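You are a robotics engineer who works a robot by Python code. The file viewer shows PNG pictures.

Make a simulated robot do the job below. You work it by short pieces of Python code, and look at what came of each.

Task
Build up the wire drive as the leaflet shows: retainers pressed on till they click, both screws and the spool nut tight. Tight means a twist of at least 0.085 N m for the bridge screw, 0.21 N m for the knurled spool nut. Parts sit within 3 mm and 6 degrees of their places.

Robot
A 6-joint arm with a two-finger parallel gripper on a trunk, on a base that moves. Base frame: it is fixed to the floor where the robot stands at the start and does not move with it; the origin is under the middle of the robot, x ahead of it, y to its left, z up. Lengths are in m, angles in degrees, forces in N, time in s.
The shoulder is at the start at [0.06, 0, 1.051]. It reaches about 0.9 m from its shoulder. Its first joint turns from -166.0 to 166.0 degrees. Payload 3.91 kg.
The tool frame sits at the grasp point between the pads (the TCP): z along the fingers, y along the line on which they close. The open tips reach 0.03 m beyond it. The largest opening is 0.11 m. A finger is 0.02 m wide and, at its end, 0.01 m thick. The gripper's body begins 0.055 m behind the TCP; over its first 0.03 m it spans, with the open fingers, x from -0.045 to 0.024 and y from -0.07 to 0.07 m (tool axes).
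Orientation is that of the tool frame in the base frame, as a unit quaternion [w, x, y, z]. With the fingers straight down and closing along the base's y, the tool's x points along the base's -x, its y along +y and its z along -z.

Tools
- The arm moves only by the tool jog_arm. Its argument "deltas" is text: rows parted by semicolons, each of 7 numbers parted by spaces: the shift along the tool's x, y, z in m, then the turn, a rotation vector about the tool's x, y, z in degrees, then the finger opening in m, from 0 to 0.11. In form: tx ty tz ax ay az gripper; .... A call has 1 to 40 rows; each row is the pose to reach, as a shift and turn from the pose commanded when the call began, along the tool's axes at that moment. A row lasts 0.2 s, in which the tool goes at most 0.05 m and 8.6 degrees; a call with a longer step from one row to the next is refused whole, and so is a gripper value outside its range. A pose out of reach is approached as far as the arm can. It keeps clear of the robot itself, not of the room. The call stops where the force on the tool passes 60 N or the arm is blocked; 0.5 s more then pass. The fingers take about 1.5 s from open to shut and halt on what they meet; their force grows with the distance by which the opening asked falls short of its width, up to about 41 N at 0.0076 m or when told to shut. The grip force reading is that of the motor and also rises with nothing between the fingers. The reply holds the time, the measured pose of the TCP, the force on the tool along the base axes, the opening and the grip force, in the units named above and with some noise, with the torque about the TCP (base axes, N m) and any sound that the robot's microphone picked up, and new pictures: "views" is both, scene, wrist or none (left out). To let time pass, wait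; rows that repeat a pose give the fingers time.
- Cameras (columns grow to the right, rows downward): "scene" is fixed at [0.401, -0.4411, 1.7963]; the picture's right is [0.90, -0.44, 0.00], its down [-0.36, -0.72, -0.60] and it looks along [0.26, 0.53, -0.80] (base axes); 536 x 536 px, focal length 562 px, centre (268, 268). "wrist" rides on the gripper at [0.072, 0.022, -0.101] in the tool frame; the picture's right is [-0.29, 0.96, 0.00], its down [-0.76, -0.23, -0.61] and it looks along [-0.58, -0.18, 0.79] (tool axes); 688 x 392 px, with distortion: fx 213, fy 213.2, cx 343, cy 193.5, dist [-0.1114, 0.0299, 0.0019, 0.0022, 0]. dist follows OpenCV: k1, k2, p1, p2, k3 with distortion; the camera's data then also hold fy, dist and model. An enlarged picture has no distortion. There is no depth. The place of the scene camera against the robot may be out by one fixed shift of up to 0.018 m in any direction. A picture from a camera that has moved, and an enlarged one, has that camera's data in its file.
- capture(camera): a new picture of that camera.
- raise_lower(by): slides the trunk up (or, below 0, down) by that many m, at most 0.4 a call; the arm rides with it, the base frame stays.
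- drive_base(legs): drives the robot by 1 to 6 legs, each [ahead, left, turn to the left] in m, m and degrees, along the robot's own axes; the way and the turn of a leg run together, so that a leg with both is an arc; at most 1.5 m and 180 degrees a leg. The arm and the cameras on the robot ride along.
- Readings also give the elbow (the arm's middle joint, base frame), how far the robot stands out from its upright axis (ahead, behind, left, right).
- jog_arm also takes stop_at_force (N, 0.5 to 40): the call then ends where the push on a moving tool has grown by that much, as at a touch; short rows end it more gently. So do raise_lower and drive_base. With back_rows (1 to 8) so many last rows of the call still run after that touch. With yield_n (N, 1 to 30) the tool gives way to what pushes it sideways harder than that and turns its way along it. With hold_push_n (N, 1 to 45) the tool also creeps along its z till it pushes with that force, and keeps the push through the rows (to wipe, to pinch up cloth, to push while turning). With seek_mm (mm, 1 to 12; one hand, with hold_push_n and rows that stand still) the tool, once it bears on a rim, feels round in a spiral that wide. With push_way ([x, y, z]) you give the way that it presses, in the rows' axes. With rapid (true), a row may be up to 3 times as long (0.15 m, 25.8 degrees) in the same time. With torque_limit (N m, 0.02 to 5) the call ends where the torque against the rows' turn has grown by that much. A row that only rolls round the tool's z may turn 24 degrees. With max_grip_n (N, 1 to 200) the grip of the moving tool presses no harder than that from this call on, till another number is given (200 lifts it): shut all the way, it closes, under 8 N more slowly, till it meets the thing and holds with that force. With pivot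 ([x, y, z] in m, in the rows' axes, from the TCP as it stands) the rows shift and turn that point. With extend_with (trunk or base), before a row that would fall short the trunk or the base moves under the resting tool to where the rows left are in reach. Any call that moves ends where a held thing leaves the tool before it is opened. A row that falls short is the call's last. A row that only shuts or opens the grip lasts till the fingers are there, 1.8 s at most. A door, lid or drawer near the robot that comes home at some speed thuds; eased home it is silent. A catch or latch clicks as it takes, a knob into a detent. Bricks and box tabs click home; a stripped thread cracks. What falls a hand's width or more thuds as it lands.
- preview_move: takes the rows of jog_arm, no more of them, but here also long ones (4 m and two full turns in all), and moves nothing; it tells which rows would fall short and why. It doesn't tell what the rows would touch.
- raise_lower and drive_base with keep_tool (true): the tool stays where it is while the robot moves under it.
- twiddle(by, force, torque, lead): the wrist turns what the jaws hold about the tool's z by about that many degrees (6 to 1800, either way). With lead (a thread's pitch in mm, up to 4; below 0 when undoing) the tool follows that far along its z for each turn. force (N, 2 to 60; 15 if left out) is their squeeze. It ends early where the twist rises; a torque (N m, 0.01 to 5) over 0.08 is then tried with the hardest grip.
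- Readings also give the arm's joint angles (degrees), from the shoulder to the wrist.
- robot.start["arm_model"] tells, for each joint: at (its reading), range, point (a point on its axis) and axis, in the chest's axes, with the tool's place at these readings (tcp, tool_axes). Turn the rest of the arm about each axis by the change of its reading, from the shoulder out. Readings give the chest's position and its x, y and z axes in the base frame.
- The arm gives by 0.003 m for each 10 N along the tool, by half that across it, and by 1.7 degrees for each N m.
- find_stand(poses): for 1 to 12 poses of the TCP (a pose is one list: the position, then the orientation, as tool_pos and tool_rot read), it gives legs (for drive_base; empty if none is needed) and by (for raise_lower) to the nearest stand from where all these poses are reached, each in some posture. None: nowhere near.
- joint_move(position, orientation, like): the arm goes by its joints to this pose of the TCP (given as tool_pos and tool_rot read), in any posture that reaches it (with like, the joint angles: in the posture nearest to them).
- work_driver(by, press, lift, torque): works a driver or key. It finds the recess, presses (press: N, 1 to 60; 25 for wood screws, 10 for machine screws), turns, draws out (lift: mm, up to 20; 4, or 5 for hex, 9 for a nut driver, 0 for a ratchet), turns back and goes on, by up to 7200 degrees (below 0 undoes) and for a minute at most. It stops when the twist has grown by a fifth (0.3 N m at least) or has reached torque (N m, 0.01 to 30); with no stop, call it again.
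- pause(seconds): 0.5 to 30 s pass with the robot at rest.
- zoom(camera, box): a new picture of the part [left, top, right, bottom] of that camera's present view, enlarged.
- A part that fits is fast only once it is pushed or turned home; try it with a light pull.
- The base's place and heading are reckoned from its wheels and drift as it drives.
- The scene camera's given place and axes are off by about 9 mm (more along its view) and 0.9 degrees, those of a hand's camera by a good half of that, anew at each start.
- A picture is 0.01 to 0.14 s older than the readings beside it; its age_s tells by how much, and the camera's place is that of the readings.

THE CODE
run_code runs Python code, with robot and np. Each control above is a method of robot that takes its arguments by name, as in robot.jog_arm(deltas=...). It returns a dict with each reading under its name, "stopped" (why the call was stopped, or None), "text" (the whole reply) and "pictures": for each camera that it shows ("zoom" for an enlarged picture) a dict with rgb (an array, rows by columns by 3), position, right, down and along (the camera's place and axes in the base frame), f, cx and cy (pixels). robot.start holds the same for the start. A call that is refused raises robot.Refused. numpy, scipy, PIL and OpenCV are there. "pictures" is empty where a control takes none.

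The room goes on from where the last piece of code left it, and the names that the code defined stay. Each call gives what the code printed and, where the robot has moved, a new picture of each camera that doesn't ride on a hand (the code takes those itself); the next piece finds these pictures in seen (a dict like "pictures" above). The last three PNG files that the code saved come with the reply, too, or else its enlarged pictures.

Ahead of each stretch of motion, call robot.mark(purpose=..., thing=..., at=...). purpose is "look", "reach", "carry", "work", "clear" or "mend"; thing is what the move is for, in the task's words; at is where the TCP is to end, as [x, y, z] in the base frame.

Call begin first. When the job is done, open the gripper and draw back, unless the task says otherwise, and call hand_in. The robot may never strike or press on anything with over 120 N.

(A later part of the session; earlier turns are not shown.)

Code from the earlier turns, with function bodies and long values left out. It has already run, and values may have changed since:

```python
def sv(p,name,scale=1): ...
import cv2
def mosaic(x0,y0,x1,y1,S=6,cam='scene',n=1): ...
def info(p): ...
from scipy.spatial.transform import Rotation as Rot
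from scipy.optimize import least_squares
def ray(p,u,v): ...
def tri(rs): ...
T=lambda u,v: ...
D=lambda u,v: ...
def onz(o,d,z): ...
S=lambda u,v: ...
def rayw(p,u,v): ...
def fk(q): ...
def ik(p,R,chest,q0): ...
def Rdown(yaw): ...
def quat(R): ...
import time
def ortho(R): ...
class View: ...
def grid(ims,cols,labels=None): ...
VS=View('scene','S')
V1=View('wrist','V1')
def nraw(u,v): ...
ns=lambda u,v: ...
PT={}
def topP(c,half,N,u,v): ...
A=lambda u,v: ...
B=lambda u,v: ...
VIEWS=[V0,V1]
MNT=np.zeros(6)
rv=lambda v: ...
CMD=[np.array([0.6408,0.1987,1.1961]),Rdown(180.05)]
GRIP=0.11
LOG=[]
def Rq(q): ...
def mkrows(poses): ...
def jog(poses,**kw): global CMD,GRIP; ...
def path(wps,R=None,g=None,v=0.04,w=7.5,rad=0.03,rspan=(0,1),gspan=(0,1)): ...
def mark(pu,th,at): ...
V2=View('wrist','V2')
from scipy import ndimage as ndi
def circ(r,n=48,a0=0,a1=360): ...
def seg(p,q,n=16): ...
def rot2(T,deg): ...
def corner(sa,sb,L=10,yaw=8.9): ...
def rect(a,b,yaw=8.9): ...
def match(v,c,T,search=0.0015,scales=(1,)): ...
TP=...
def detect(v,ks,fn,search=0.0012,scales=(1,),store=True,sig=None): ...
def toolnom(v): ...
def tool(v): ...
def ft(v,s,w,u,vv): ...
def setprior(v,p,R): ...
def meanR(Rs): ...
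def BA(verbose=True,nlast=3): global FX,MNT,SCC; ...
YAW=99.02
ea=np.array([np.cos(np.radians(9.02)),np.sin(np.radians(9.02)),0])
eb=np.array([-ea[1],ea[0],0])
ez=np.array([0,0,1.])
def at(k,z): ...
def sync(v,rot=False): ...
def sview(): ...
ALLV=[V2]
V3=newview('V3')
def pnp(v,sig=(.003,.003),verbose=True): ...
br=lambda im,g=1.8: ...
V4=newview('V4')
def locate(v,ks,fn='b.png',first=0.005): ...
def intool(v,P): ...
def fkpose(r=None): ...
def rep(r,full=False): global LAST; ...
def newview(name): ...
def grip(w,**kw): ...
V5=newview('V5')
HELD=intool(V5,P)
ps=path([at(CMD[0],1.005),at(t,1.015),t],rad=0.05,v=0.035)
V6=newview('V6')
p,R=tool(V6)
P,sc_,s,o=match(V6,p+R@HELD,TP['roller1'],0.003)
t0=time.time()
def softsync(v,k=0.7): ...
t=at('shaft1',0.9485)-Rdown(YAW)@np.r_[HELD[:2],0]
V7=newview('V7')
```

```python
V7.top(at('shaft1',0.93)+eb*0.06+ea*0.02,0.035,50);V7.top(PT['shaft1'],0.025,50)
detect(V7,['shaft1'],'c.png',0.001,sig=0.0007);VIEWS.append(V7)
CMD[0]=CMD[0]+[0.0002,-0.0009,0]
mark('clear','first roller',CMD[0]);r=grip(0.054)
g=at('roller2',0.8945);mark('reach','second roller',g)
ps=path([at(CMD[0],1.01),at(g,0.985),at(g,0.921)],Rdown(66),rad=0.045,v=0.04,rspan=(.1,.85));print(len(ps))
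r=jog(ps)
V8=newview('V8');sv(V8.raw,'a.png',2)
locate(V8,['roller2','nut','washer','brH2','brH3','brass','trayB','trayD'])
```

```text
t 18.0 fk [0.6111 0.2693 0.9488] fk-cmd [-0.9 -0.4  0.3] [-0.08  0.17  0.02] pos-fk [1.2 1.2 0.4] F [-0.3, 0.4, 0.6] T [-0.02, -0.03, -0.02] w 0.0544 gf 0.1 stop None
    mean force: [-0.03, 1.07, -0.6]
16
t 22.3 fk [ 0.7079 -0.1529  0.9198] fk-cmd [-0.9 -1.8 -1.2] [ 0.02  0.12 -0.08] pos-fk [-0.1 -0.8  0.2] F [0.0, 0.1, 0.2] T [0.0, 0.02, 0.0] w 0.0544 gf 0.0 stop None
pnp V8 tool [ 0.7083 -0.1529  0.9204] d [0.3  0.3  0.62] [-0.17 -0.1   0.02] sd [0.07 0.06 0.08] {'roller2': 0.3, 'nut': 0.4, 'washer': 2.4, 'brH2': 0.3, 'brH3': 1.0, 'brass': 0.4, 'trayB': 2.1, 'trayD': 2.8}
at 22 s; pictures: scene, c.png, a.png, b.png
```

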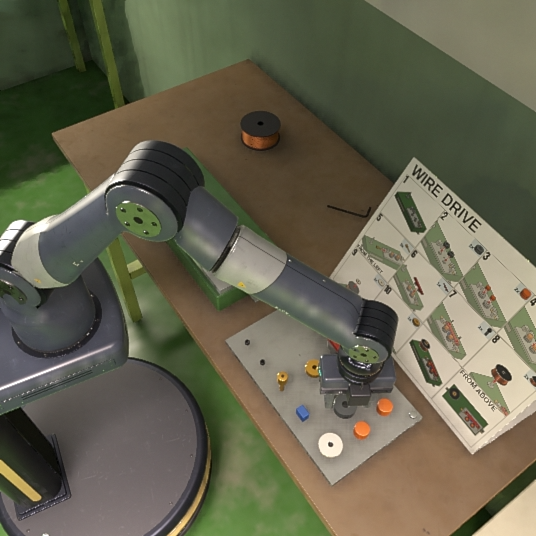

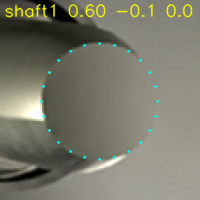

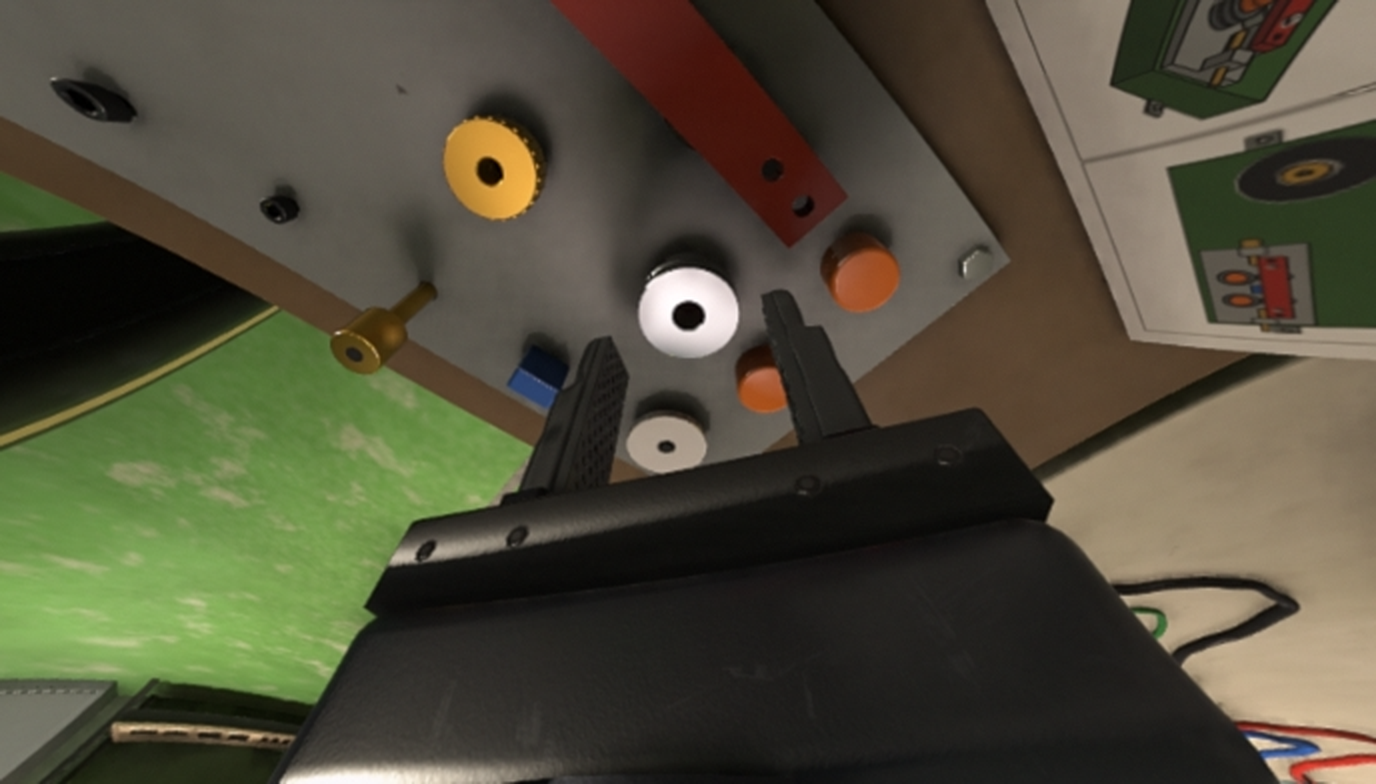

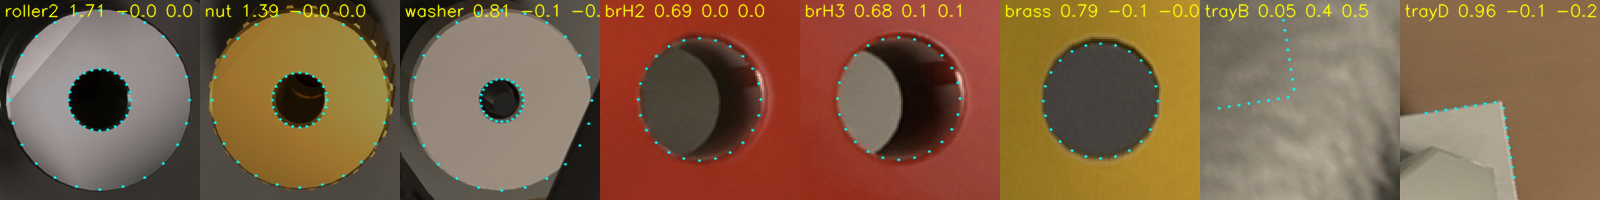

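```python
def detect(v,ks,fn,search=0.0012,scales=(1,),store=True,sig=None,thr=0.25):
    ims=[];lab=[]
    for k in ks:
        P,sc_,s,o=match(v,PT[k],TP[k],search,scales)
        ims.append(o);lab.append('%s %.2f'%(k,sc_)+(' x%.2f'%s if len(scales)>1 else ' %.1f %.1f'%tuple((P-PT[k])[:2]*1000)))
        if store and sc_>thr: v.obs[k]=(v.n(P),sig or (0.00015 if v.cam=='scene' else 0.0005))
    if fn: sv(grid(ims,min(8,len(ims)),lab),fn)
V8.obs.pop('trayB');detect(V8,['s1','s2'],None,0.001,sig=0.001);VIEWS.append(V8);BA()
BLUE=np.array([0.632,-0.137,0.872])
ims=[V8.look(c,h,500) for c,h in [(PT['ret2']-[0,0,.008],.022),(PT['ret1']-[0,0,.008],.022),(BLUE,.025),(PT['brass']-[0,0,.025],.035),(PT['washer'],.03),(PT['nut'],.025)]]
sv(br(grid(ims,3),1.4),'c.png')
g=at('roller2',0.8945)
r=jog(path([g],v=0.012))
V9=newview('V9');locate(V9,['roller2','nut','brH2','brH3','s2','trayD'])
e=intool(V9,PT['roller2']);print(e*1000)
if 'roller2' in V9.obs and np.abs(e[:2]).max()<0.0025:
    r=grip(0.0)
    V10=newview('V10');locate(V10,['nut','brH2','brH3','s2','trayD']);sv(V10.raw,'a.png',2)
    P,sc_,s,o=match(V10,PT['roller2'],TP['roller1'],0.004);HELD=intool(V10,P);print(sc_,HELD*1000)
```

```text
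S 32 rms 0.57 {} 
V6 5 rms 0.48 {} [ 0.1 -0.   0.1  0.   0.4  0.5]
V7 5 rms 0.21 {} [ 0.2  0.3  0.1  0.4 -0.2  0.3]
V8 9 rms 0.37 {} [ 0.1  0.1  0.2 -0.4 -0.6  0. ]
MNT [-0.5 -0.4 -5.7  8.7 -7.7 -4.2] +- [0.2 0.4 0.8 1.2 1.2 1. ] SCC [  5.1   0.5 -13.9   0.4 -16.9   8.5] FX [ 9.6164  0.4845 30.0737] pt sd [0.3 0.4 0.8]
t 23.5 fk [ 0.7084 -0.1506  0.8931] fk-cmd [-0.4  0.5 -1.4] [0.02 0.11 0.02] pos-fk [-1.3 -2.1  0.3] F [-0.1, -1.4, -0.2] T [0.04, -0.01, 0.02] w 0.0544 gf 0.1 stop None
pnp V9 tool [ 0.7083 -0.1507  0.8926] d [ 0.15  0.53 -0.7 ] [ 0.04 -0.04 -0.06] sd [0.04 0.05 0.09] {'roller2': 0.1, 'nut': 0.7, 'brH2': 0.3, 'brH3': 0.9, 's2': 0.2, 'trayD': 0.3}
[-0.1377  0.588  15.7728]
t 24.7 fk [ 0.7088 -0.1506  0.8941] fk-cmd [ 0.   0.5 -0.4] [ 0.02 -0.02 -0.03] pos-fk [-1.5 -1.2 -0.4] F [-0.2, 0.1, 1.5] T [0.04, 0.03, -0.03] w 0.0396 gf 22.9 stop None
    mean force: [0.2, -0.04, 0.44]
pnp V10 tool [ 0.7082 -0.151   0.8933] d [-0.24 -0.29 -0.68] [-0.01 -0.02 -0.04] sd [0.05 0.05 0.11] {'nut': 0.5, 'brH2': 0.1, 'brH3': 0.3, 's2': 0.3, 'trayD': 0.1}
1.0603497870453484 [ 0.1421 -0.1514 16.4835]
at 25 s; pictures: scene, c.png, b.png, a.png
```

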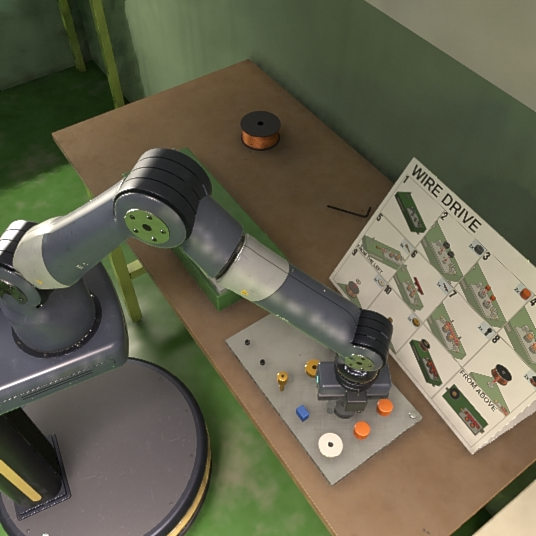

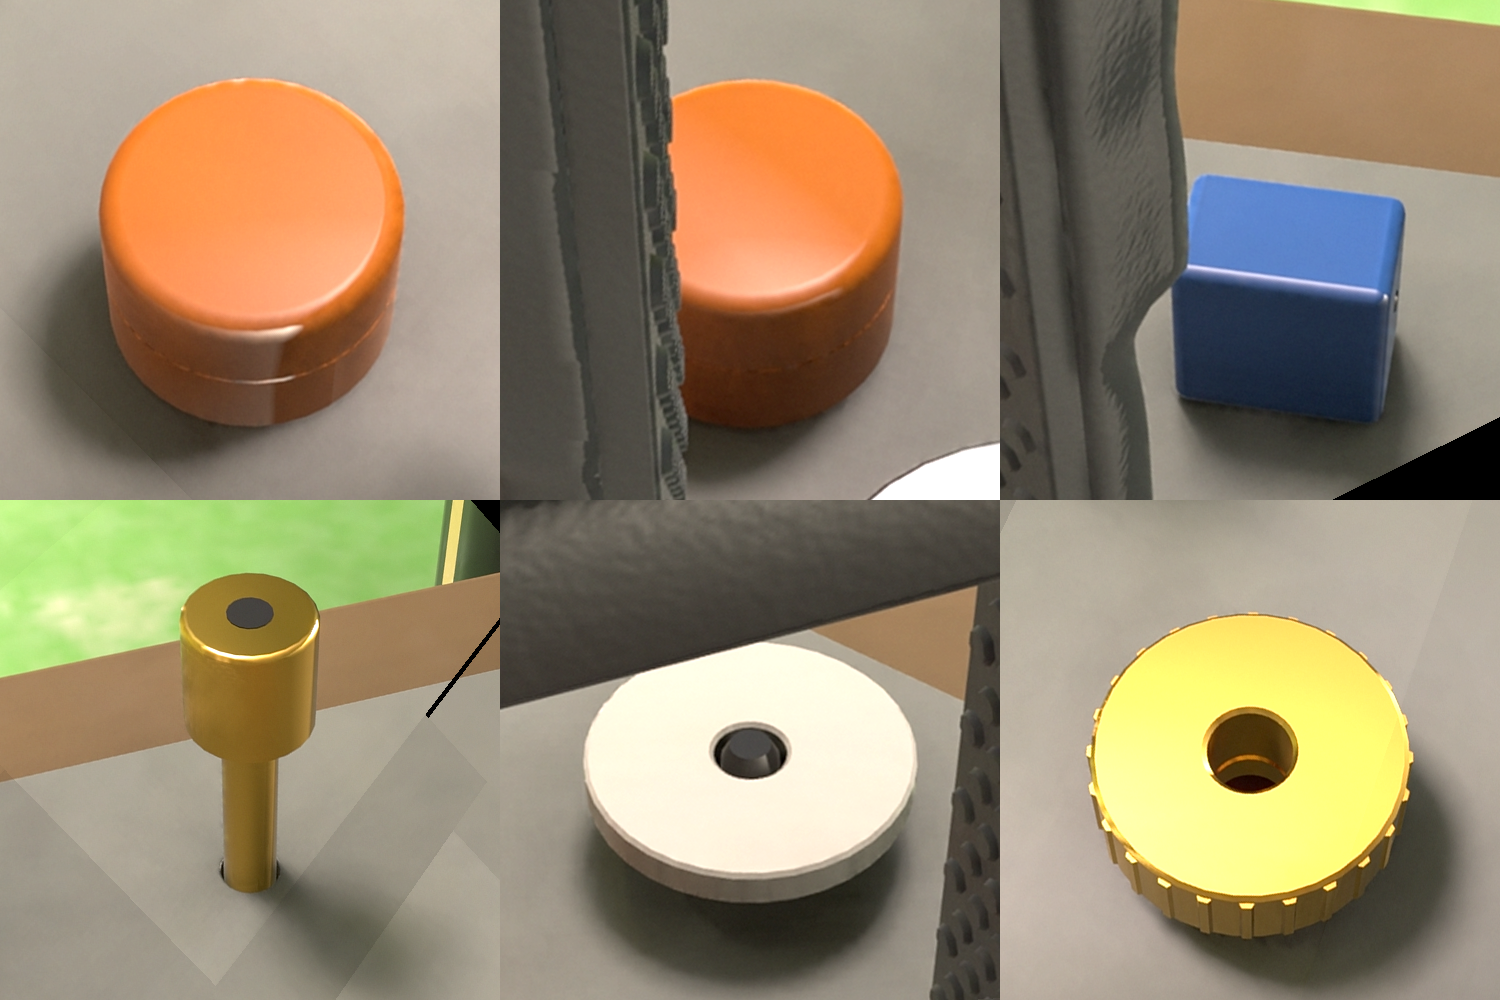

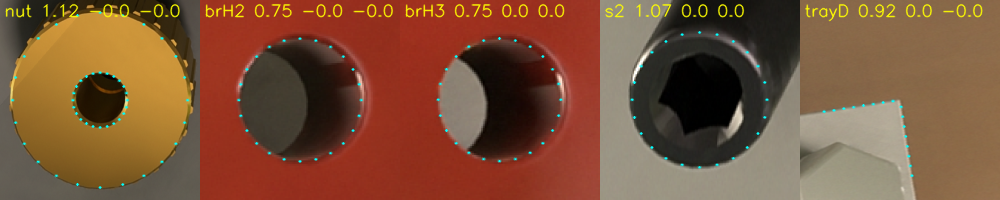

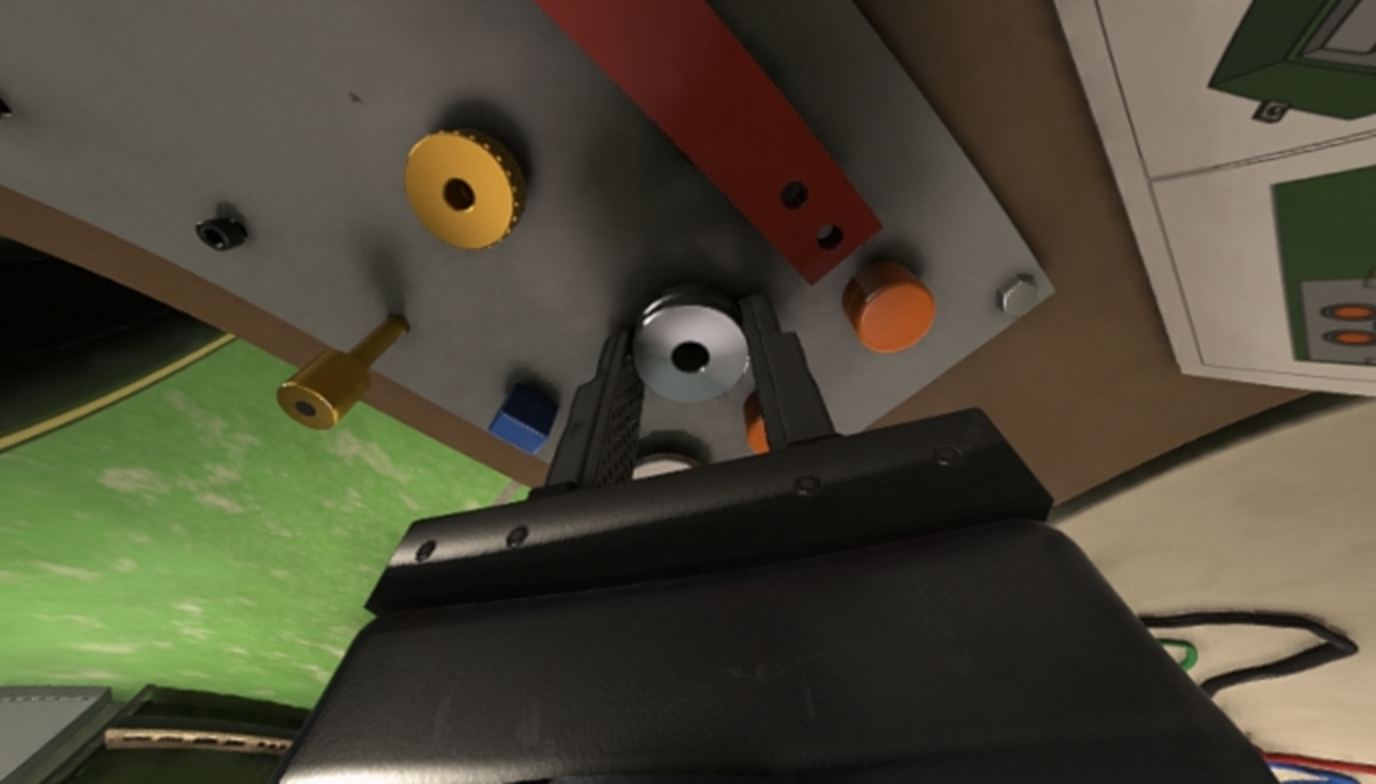

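```python
for c,h in [(PT['ret2']-[0,0,.008],.022),(BLUE,.025),(PT['brass']-[0,0,.025],.035)]: V10.look(c,h,100)
VIEWS.append(V10)
t=at('shaft2',0.980)-Rdown(YAW)@np.r_[HELD[:2],0]
mark('carry','second roller',at(t,0.947))
ps=path([at(CMD[0],0.975),at(t,1.015),t],Rdown(YAW),rad=0.045,v=0.04,rspan=(.1,.85));print(len(ps))
r=jog(ps)
V11=newview('V11');sv(V11.raw,'a.png',2)
locate(V11,['shaft1','hole1','pin1','slot','plateB','hole2','pin2'])
p,R=tool(V11);P,sc_,s,o=match(V11,p+R@HELD,TP['roller1'],0.003);e=P-PT['shaft2'];print(sc_,intool(V11,P)*1000,e*1000)
```

```text
14
t 28.6 fk [0.6195 0.2078 0.9799] fk-cmd [-2.3  0.1 -0.1] [ 0.18 -0.13 -0.37] pos-fk [ 0.3 -1.5 -0.3] F [-0.3, 0.1, -1.7] T [0.01, -0.01, 0.01] w 0.0395 gf 22.9 stop None
pnp V11 tool [0.6196 0.2079 0.9799] d [ 0.07  0.24 -0.16] [0.04 0.03 0.03] sd [0.14 0.11 0.17] {'shaft1': 0.9, 'hole1': 0.2, 'slot': 3.5, 'plateB': 1.0, 'hole2': 0.4}
0.8400144682761028 [ 0.0728 -0.2273 16.4833] [-2.2182  0.1819 23.4856]
at 29 s; pictures: scene, a.png, b.png
```

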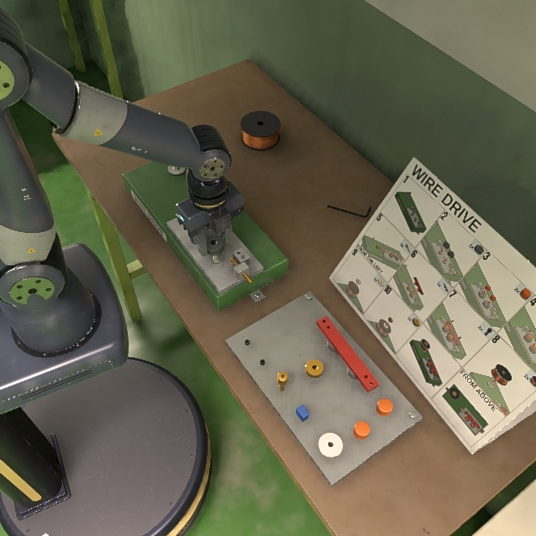

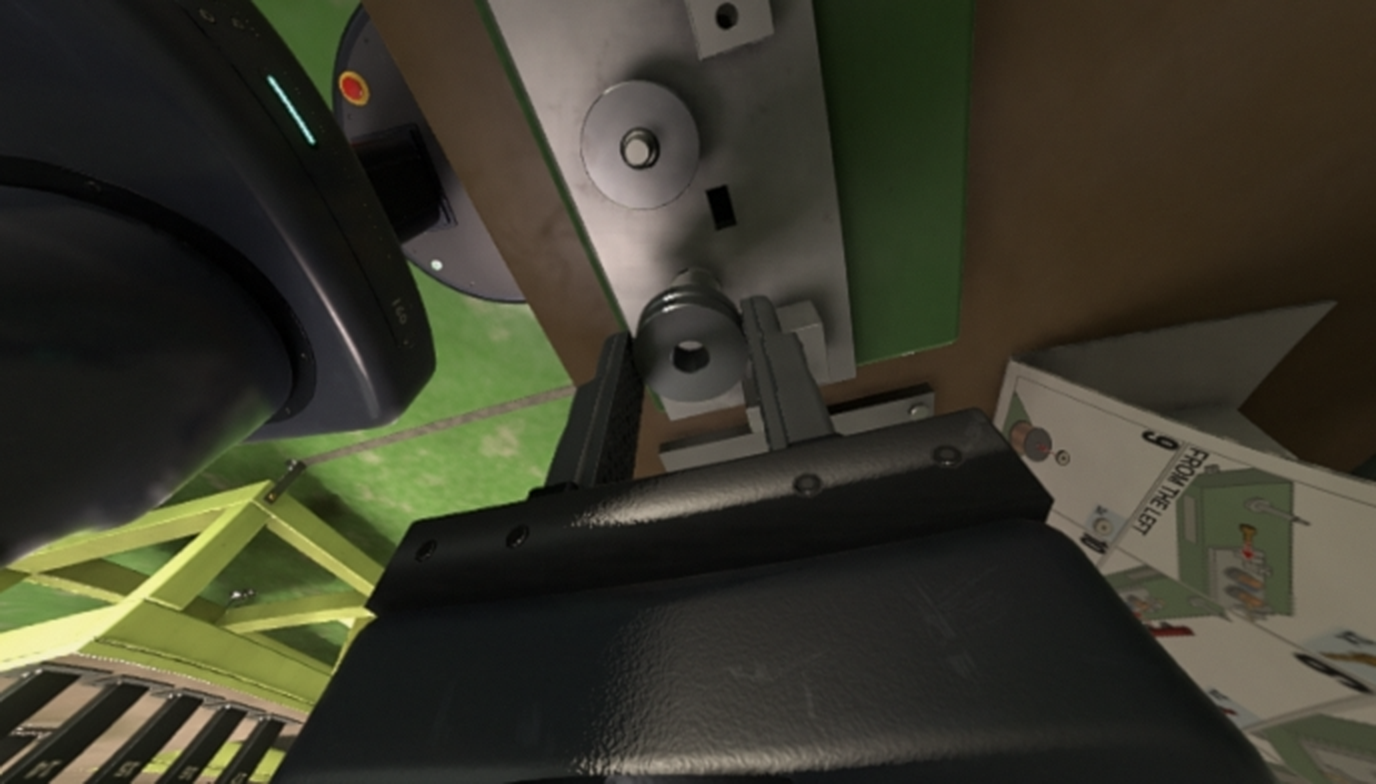

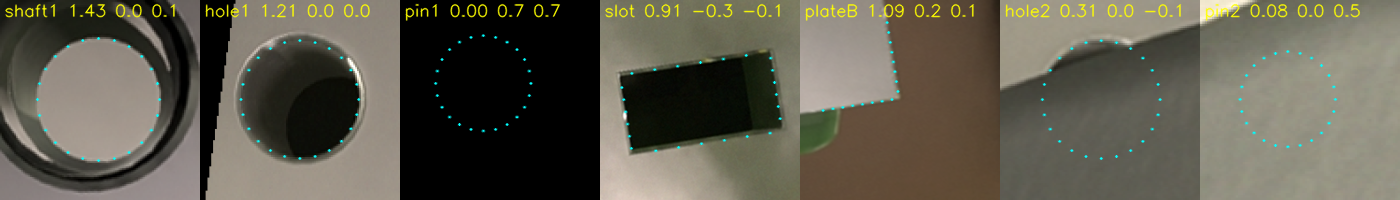

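```python
V11.obs.pop('hole2');TP['slot']=rect(9.2,17.2);detect(V11,['slot','plateD'],'c.png',0.0008,sig=0.0007);VIEWS.append(V11)
V11.top(PT['shaft1'],0.03,50)
softsync(V11,0.5)
t=at('shaft2',0.9465)-Rdown(YAW)@np.r_[HELD[:2],0]
r=jog(path([at(t,0.975),t],v=0.005,rad=0.003),stop_at_force=8)
V12=newview('V12');sv(V12.raw,'a.png',2)
locate(V12,['shaft1','slot','plateB','plateD'])
```

```text
err [-2.17  0.22 -0.14]
t 30.7 fk [0.6222 0.2073 0.9466] fk-cmd [ 0.4 -0.3  0.1] [0.11 0.17 0.19] pos-fk [-0.2  0.2  0.7] F [-4.8, 0.9, 5.8] T [0.0, 0.11, -0.02] w 0.0397 gf 23.4 stop None
pnp V12 tool [0.6222 0.2077 0.9476] d [0.14 0.49 0.69] [ 0.16 -0.02  0.01] sd [0.09 0.07 0.3 ] {'shaft1': 0.7, 'slot': 0.9, 'plateB': 1.5, 'plateD': 0.5}
at 31 s; pictures: scene, c.png, a.png, b.png
```

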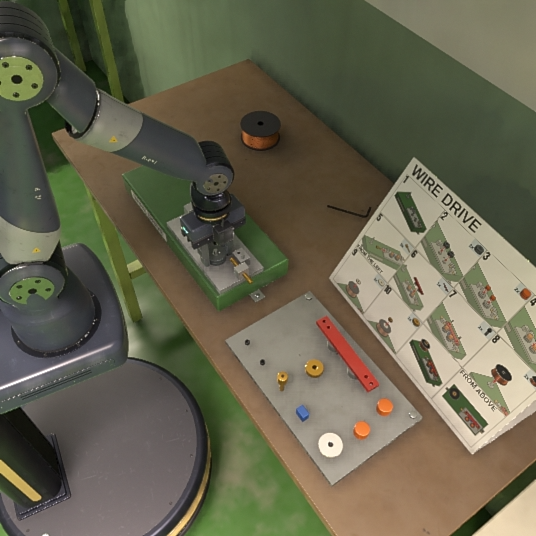

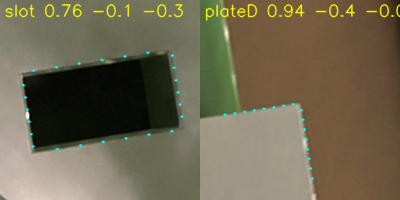

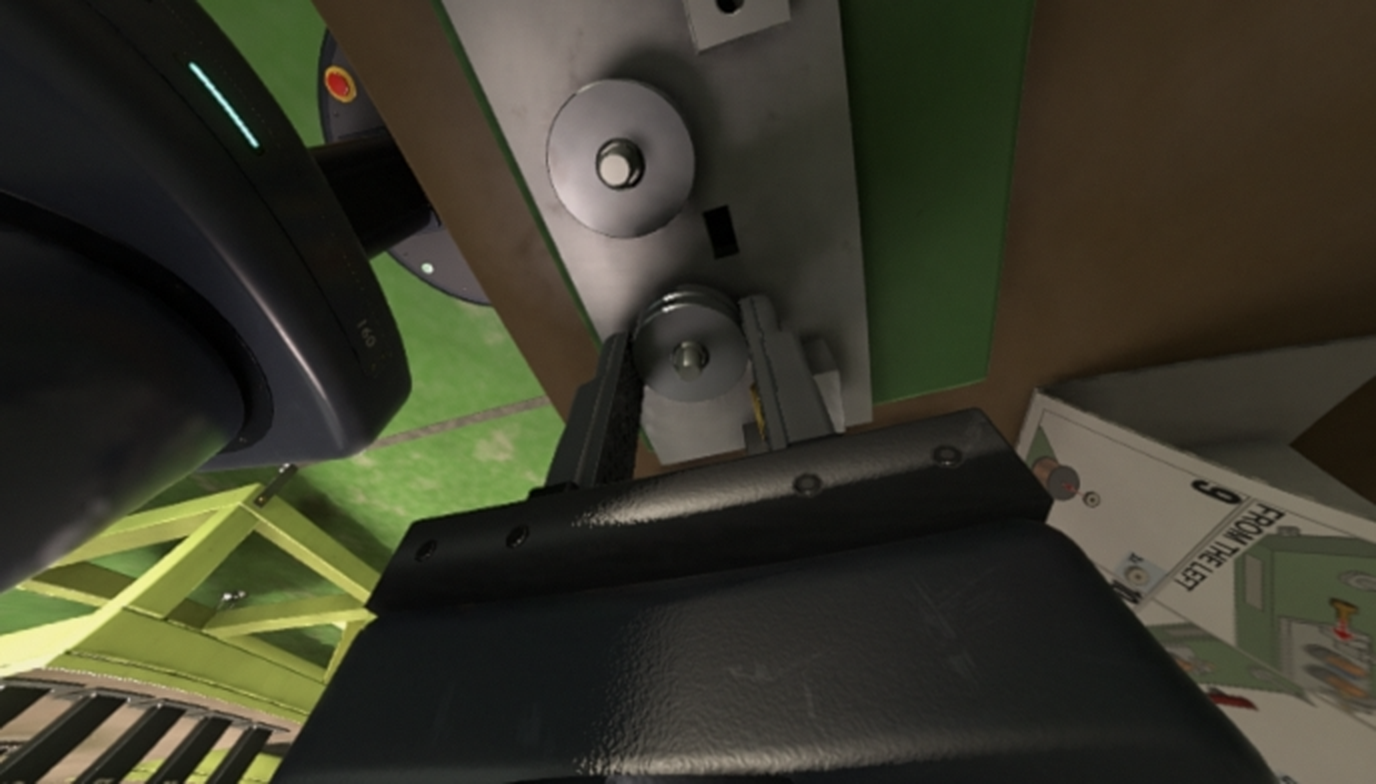

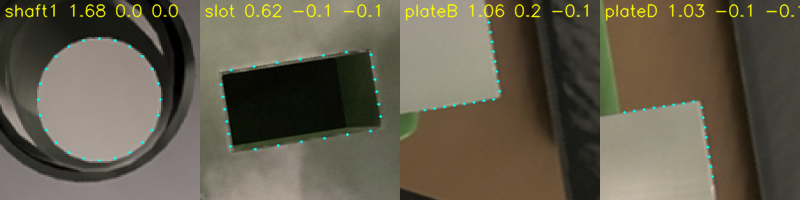

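```python
CMD[0]=CMD[0]+[0.0011,-0.0001,0]
TP['slot']=rect(8.8,16.7)
for v in(V11,V12): detect(v,['slot'],None,0.0006,sig=0.001)
detect(V12,['shaft2'],None,0.001,sig=0.0007);V12.top(PT['shaft2'],0.025,50);VIEWS.append(V12);BA()
from skimage import measure
```

```text
S 32 rms 0.55 {} 
V10 5 rms 0.18 {} [-0.2 -0.2 -0.6 -0.1 -0.1 -0.6]
V11 5 rms 0.6 {} [ 0.   0.1 -0.   0.2 -0.1  0.7]
V12 5 rms 0.36 {} [ 0.   0.3  0.4 -0.1 -0.4 -0. ]
MNT [-0.6 -0.4 -5.7  8.7 -7.2 -4.4] +- [0.2 0.4 0.7 1.  1.  0.9] SCC [  5.7   0.6 -14.5   0.6 -16.8   9. ] FX [ 9.6218  0.4699 30.0733] pt sd [0.2 0.4 0.8]
Traceback (most recent call last):
  File "code28", line 5, in <module>
    from skimage import measure
ModuleNotFoundError: No module named 'skimage'
at 31 s; pictures: 310_zoom.png, 311_zoom.png
```

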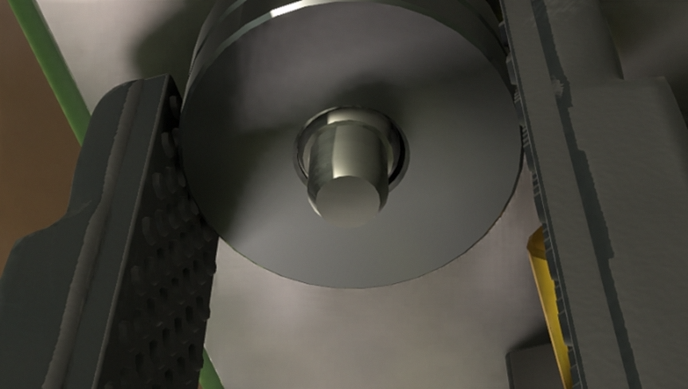

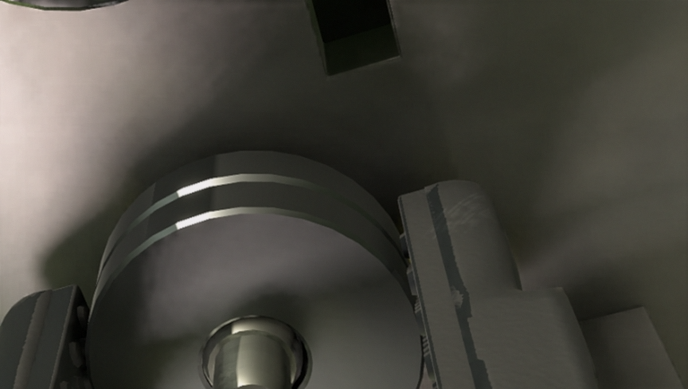

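```python
def sil(v,c,half,fn,N=500):
    im=v.look(c,half,N);f=cv2.GaussianBlur(im.astype(np.float32),(0,0),1.2);m=ndi.binary_fill_holes(ndi.binary_opening(fn(f),iterations=2)).astype(np.uint8)
    cs=max(cv2.findContours(m,cv2.RETR_EXTERNAL,cv2.CHAIN_APPROX_NONE)[0],key=len)[:,0].astype(float);cs=cs[::max(1,len(cs)//120)]
    D=np.array([v.ray(v.click(u+.5,w+.5))[1] for u,w in cs])
    return dict(o=v.t.copy(),D=D,L=np.linalg.norm(np.array(c)-v.t),im=im,cs=cs,half=half)
def silres(S,sdf):
    P=S['o']+S['D'][:,None]*(S['L']+np.linspace(-1,1,121)*S['half'])[None,:,None];return sdf(P).min(1)
def sdcyl(P,c,ax,r,h,f=0.0005):
    q=P-c;z=q@ax;rho=np.linalg.norm(q-z[...,None]*ax,axis=-1);d=np.stack([rho-r+f,np.abs(z-h/2)-h/2+f],-1)
    return np.minimum(d.max(-1),0)+np.linalg.norm(np.maximum(d,0),axis=-1)-f
def sdbox(P,c,R,hs,f=0.001):
    d=np.abs((P-c)@R)-hs+f;return np.minimum(d.max(-1),0)+np.linalg.norm(np.maximum(d,0),axis=-1)-f
def silfit(Ss,model,x0,prior=None):
    def f(x):
        r=np.concatenate([silres(S,lambda P:model(P,x)) for S in Ss])
        return r if prior is None else np.r_[r,prior(x)]
    x=np.array(x0,float)
    for fs in(0.001,0.00015): x=least_squares(f,x,x_scale=.001,loss='cauchy',f_scale=fs,diff_step=None).x
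    ims=[]
    for S in Ss:
        im=br(S['im'],1.3).copy();e=silres(S,lambda P:model(P,x))
        for (u,w),a in zip(S['cs'],e): cv2.circle(im,(int(u),int(w)),2,(0,255,0) if abs(a)<.00025 else (255,0,255),-1)
        ims.append(cv2.resize(im,(350,350),interpolation=cv2.INTER_AREA))
    return x,ims
orange=lambda f:(f[...,0]-f[...,1])/(f.sum(2)+10)>0.14
blue=lambda f:(f[...,2]-f[...,0])/(f.sum(2)+10)>0.07
ZT=PT['trayA'][2];print(ZT)
def mret(P,x):
    c=np.r_[x[:2],ZT];return np.minimum(sdcyl(P,c,ez,x[2],x[3],0.002),sdcyl(P,c,ez,x[2],0.008,0.0005))
x,i1=silfit([sil(v,PT['ret2']-[0,0,.008],.02,orange) for v in(VS,V8,V10)],mret,[*PT['ret2'][:2],.013,.017]);print(x*1000);RET2=x
x,i2=silfit([sil(v,PT['ret1']-[0,0,.008],.02,orange) for v in(VS,V1,V8)],mret,[*PT['ret1'][:2],.013,.017]);print(x*1000);RET1=x
mblue=lambda P,x:sdbox(P,np.r_[x[:2],ZT+x[4]/2],rv([0,0,x[5]*50]),np.array(x[2:5])/2)
x,i3=silfit([sil(v,BLUE,.022,blue) for v in(VS,V1,V8,V10)],mblue,[*BLUE[:2],.014,.021,.018,.157/50]);print(x*1000,np.degrees(x[5]*50));BL=x
sv(grid(i1+i2+i3,4),'a.png')
```

```text
0.8608265681705445
[ 768.8382 -181.8005   12.8456   18.2544]
[ 711.9171 -199.9335   12.8684   18.2694]
[ 636.0885 -131.5819   13.5871   20.379    20.0692    3.1481] 9.018669904553793
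at 31 s; pictures: a.png
```

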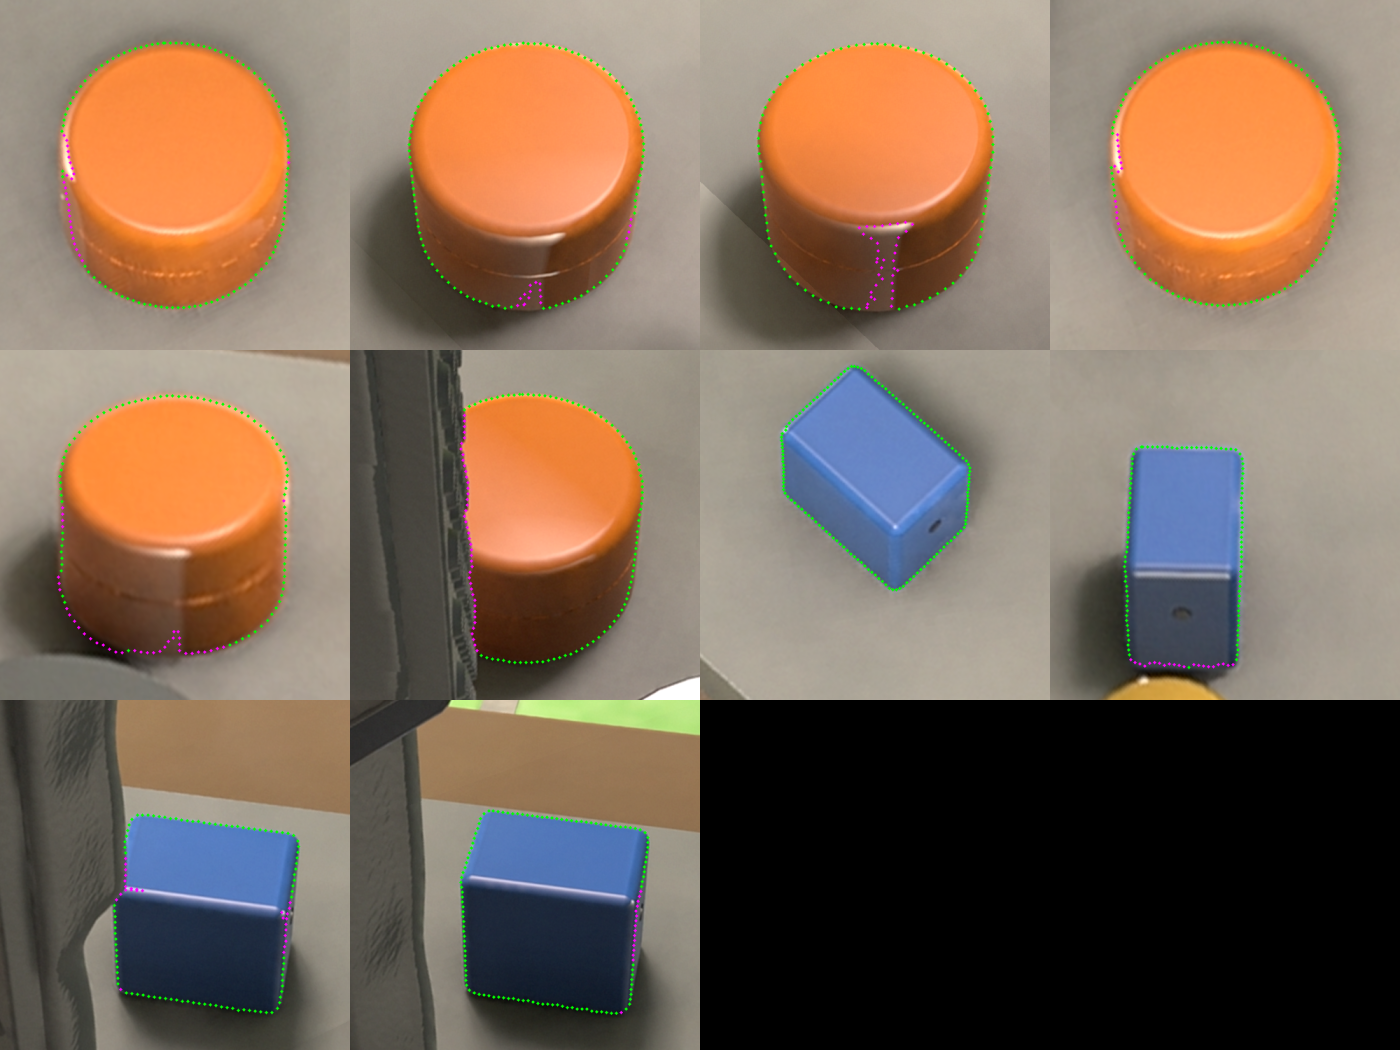

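```python
mark('clear','second roller',CMD[0]);r=grip(0.050)
g=at(RET1,0.8965);mark('reach','first retainer',g)
ps=path([at(CMD[0],1.005),at(g,0.975),at(g,0.918)],Rdown(YAW),0.040,rad=0.045,v=0.04,gspan=(.25,1))
ps=ps[:-1]+[(at(g,z),Rdown(YAW),0.040) for z in(0.915,0.903,g[2])]
r=jog(ps)
V13=newview('V13');sv(V13.raw,'a.png',2)
locate(V13,['washer','brH2','brH3','trayB','trayD'])
def fitret(v,c,zb):
    m=lambda P,x:np.minimum(sdcyl(P,np.r_[x[:2],zb],ez,.01286,.01826,0.002),sdcyl(P,np.r_[x[:2],zb],ez,.01286,0.008,0.0005))
    x,i=silfit([sil(v,at(c,zb+.009),.02,orange)],m,c[:2]);sv(i[0],'c.png');return np.r_[x,zb]
P=fitret(V13,RET1,ZT);e=intool(V13,P);print(P,e*1000)
if np.abs(e[:2]).max()<0.0025:
    r=grip(0.0,max_grip_n=40)
    V14=newview('V14');locate(V14,['washer','brH2','brH3','trayB','trayD']);sv(V14.raw,'a.png',2)
    HELD=intool(V14,fitret(V14,RET1,ZT));print(HELD*1000)
```

```text
t 32.0 fk [0.6227 0.2079 0.9471] fk-cmd [-0.1  0.3  0.6] [ 0.1  -0.03  0.19] pos-fk [-0.2 -0.4 -0.2] F [-0.8, -0.5, -0.6] T [-0.03, 0.03, 0.01] w 0.0505 gf 0.0 stop None
    mean force: [-0.38, -0.51, -0.27]
t 36.3 fk [ 0.7108 -0.1998  0.8957] fk-cmd [-1.1  0.2 -0.8] [-0.04  0.18  0.14] pos-fk [ 0.7 -1.7  0.1] F [0.2, 0.0, 0.3] T [0.04, 0.03, -0.01] w 0.0396 gf 0.1 stop None
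pnp V13 tool [ 0.7106 -0.1997  0.895 ] d [-0.19  0.48 -0.66] [-0.05  0.01  0.04] sd [0.08 0.05 0.12] {'washer': 3.2, 'brH2': 0.4, 'brH3': 0.4, 'trayB': 0.6, 'trayD': 0.8}
[ 0.7119 -0.1999  0.8608] [-0.3177  1.3823 34.2012]
t 37.1 fk [ 0.7105 -0.1995  0.8957] fk-cmd [-1.4  0.4 -0.8] [0.03 0.25 0.14] pos-fk [ 0.8 -2.3  0.4] F [1.1, -0.1, 0.9] T [-0.01, 0.0, -0.01] w 0.0248 gf 41.4 stop None
    mean force: [0.68, -0.12, -0.09]
pnp V14 tool [ 0.7102 -0.2     0.8954] d [-0.28  0.11 -0.4 ] [-0.04 -0.04  0.02] sd [0.08 0.05 0.12] {'washer': 2.9, 'brH2': 0.6, 'brH3': 0.1, 'trayB': 0.7, 'trayD': 0.9}
[-0.1983 -0.1604 34.5667]
at 37 s; pictures: scene, b.png, a.png, c.png
```

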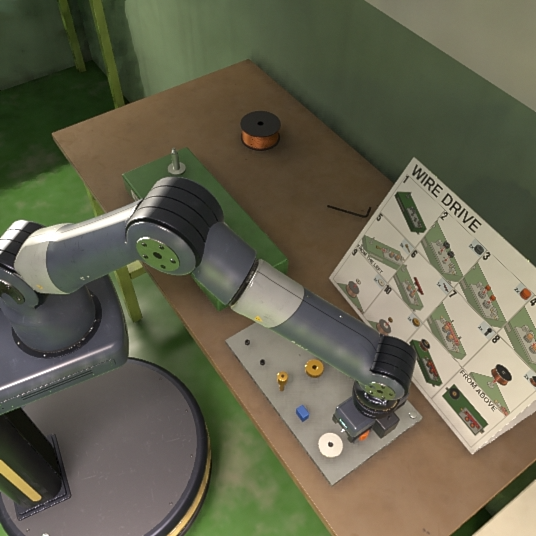

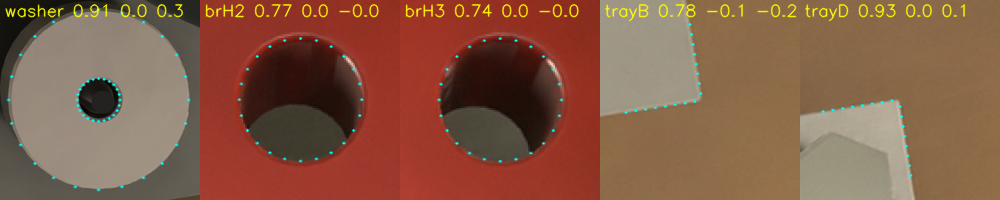

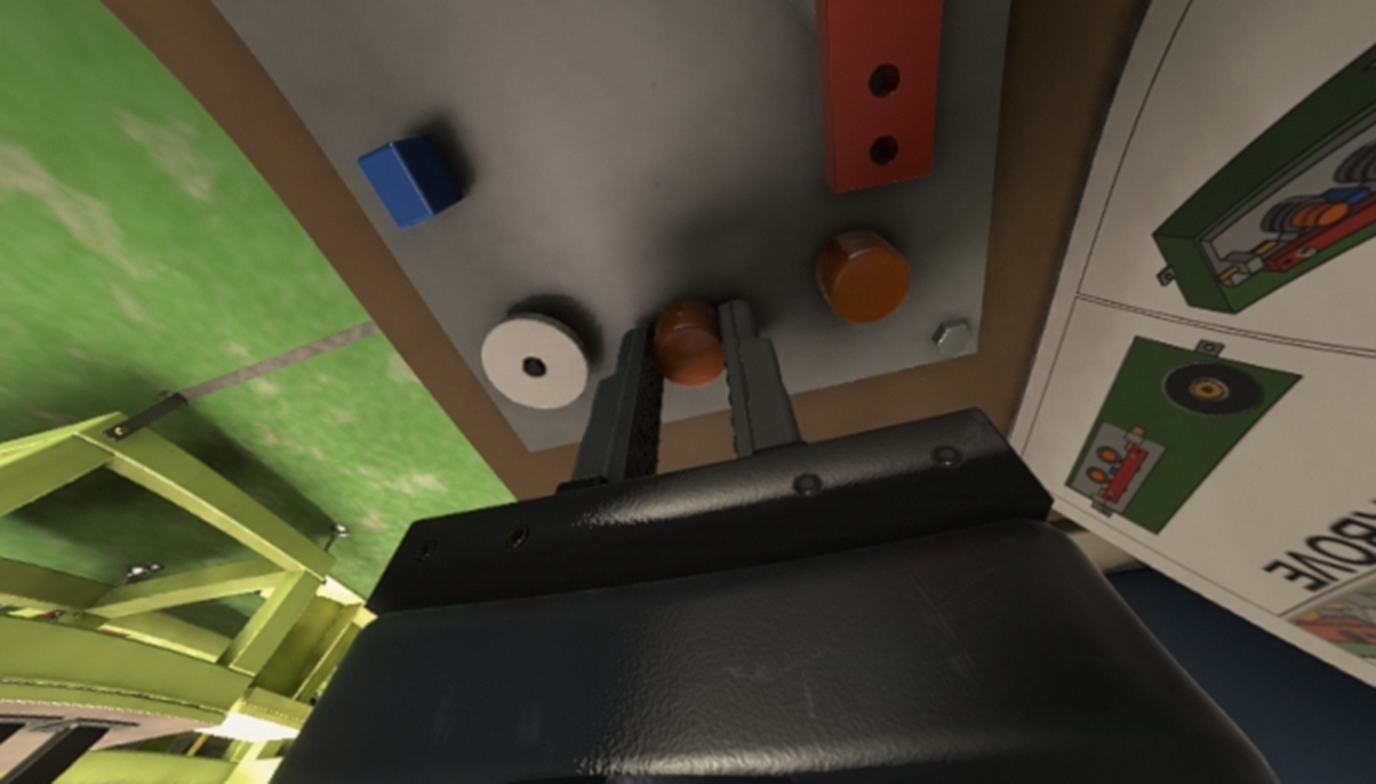

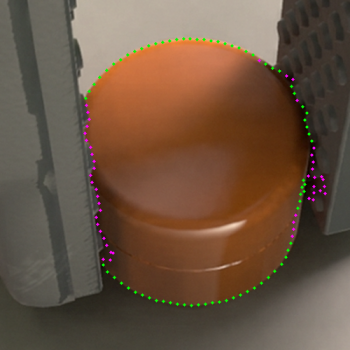

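```python
V14.look(at(BL,0.87),.022,100);V14.look(PT['washer'],.03,100);VIEWS.append(V14)
def carry(t,z0,z1,R=None,g=None,dz=(0.014,0.006,0.002,0.0),**kw):
    R=CMD[1] if R is None else R;g=GRIP if g is None else g
    kw.setdefault('rad',0.045);kw.setdefault('v',0.04);kw.setdefault('rspan',(.1,.88))
    ps=path([at(CMD[0],z0),at(t,z1),t+ez*dz[0]],R,g,**kw)
    return ps+[(t+ez*d,R,g) for d in dz[1:]]
t=at('shaft1',0.9785)-Rdown(YAW)@np.r_[HELD[:2],0]
mark('carry','first retainer',at(t,0.966))
r=jog(carry(t,0.975,1.025))
V15=newview('V15');sv(V15.raw,'a.png',2)
locate(V15,['plateA','plateC','hole1','pin1','shaft2'])
p,R=tool(V15);P=p+R@HELD;P=fitret(V15,P,P[2]);print(intool(V15,P)*1000,(P-PT['shaft1'])*1000)
```

```text
t 42.3 fk [0.6114 0.2696 0.9782] fk-cmd [-0.2 -1.2 -0.3] [-0.    0.18  0.15] pos-fk [ 1.   0.3 -0.6] F [0.2, -1.5, -0.4] T [-0.01, 0.0, -0.04] w 0.0248 gf 40.4 stop None
pnp V15 tool [0.6119 0.2699 0.9783] d [0.36 0.29 0.16] [0.09 0.07 0.02] sd [0.12 0.11 0.15] {'plateA': 0.5, 'plateC': 0.3, 'hole1': 0.2, 'pin1': 0.1, 'shaft2': 0.4}
[-0.1867 -0.1085 34.5665] [ 0.109  -0.8337  3.8158]
at 42 s; pictures: scene, a.png, b.png, c.png
```

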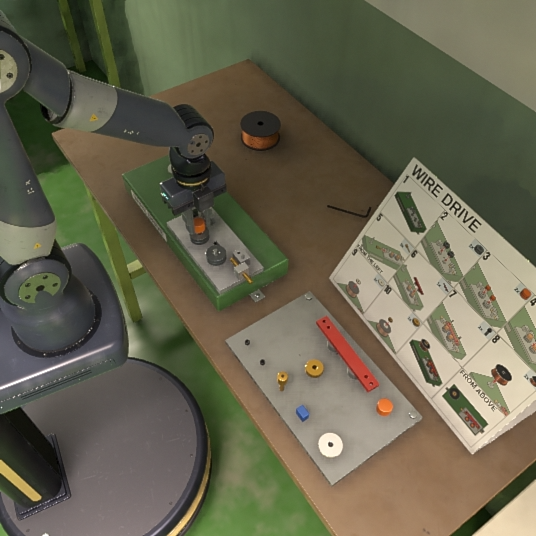

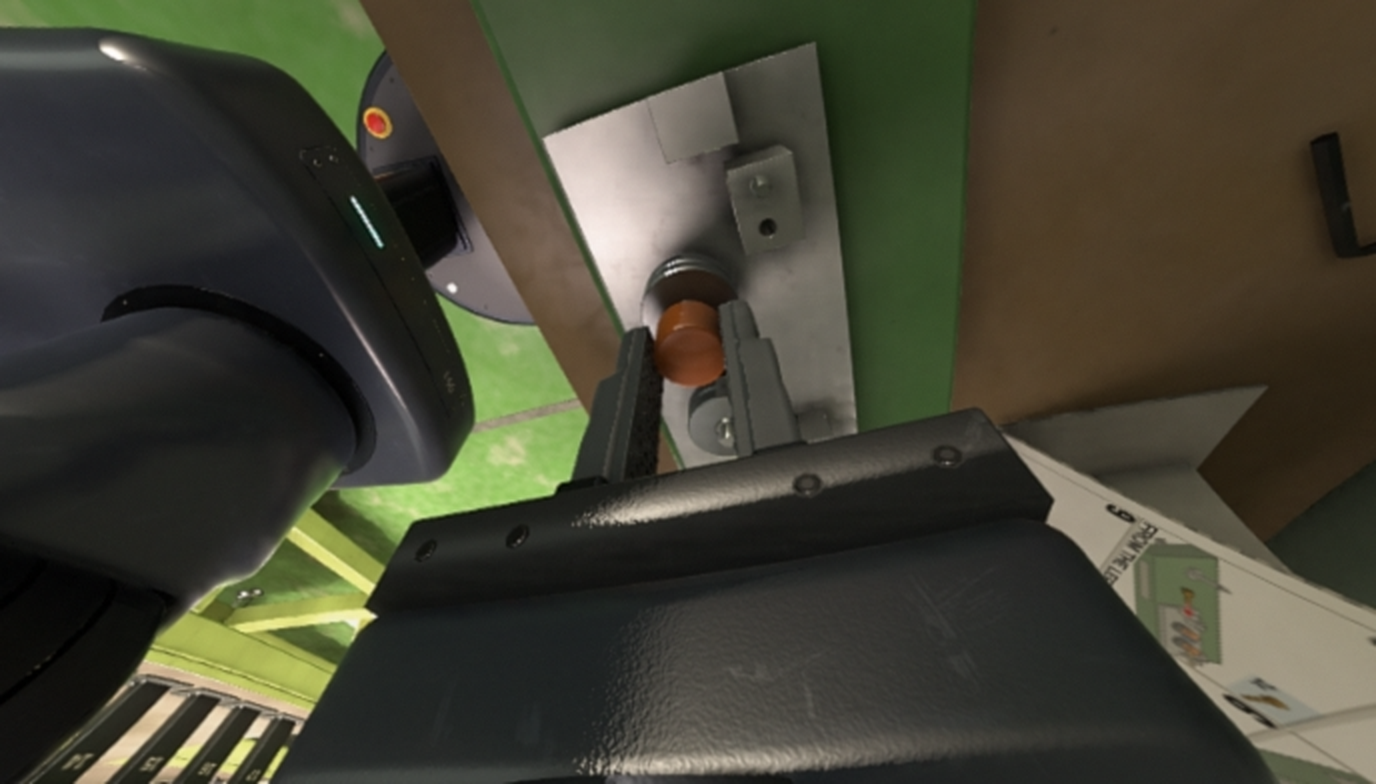

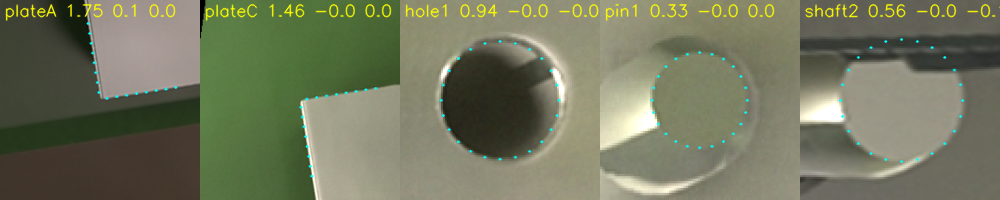

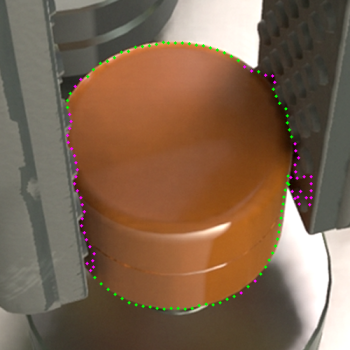

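```python
softsync(V15,0.6)
t=at('shaft1',0.9595)-Rdown(YAW)@np.r_[HELD[:2],0]
mark('work','first retainer',at(t,0.9656))
r=jog(path([at(t,0.976),t],v=0.002,rad=0.001),stop_at_force=32)
V16=newview('V16');sv(V16.raw,'a.png',2)
locate(V16,['plateA','plateC','hole1','pin1'])
p,R=tool(V16);P=p+R@HELD;print(P);P=fitret(V16,P,P[2]);print(intool(V16,P)*1000,(P-PT['shaft1'])*1000)
```

```text
err [ 0.22 -0.89 -0.21]
t 44.9 fk [0.6117 0.271  0.9652] fk-cmd [0.1 0.2 5.7] [0.09 0.09 0.19] pos-fk [ 0.5  0.8 -0.1] F [-0.6, 0.3, 19.7] T [0.03, 0.02, -0.01] w 0.0248 gf 41.0 stop None
    heard: snap
pnp V16 tool [0.6116 0.2709 0.966 ] d [ 0.05 -0.28  0.7 ] [ 0.01 -0.02 -0.02] sd [0.11 0.14 0.28] {'plateA': 0.2, 'plateC': 0.3, 'hole1': 0.4, 'pin1': 0.2}
[0.6115 0.2707 0.9315]
[-0.1212 -0.1408 34.5668] [-0.0272  0.1948 -8.448 ]
at 45 s; pictures: scene, a.png, b.png, c.png
```

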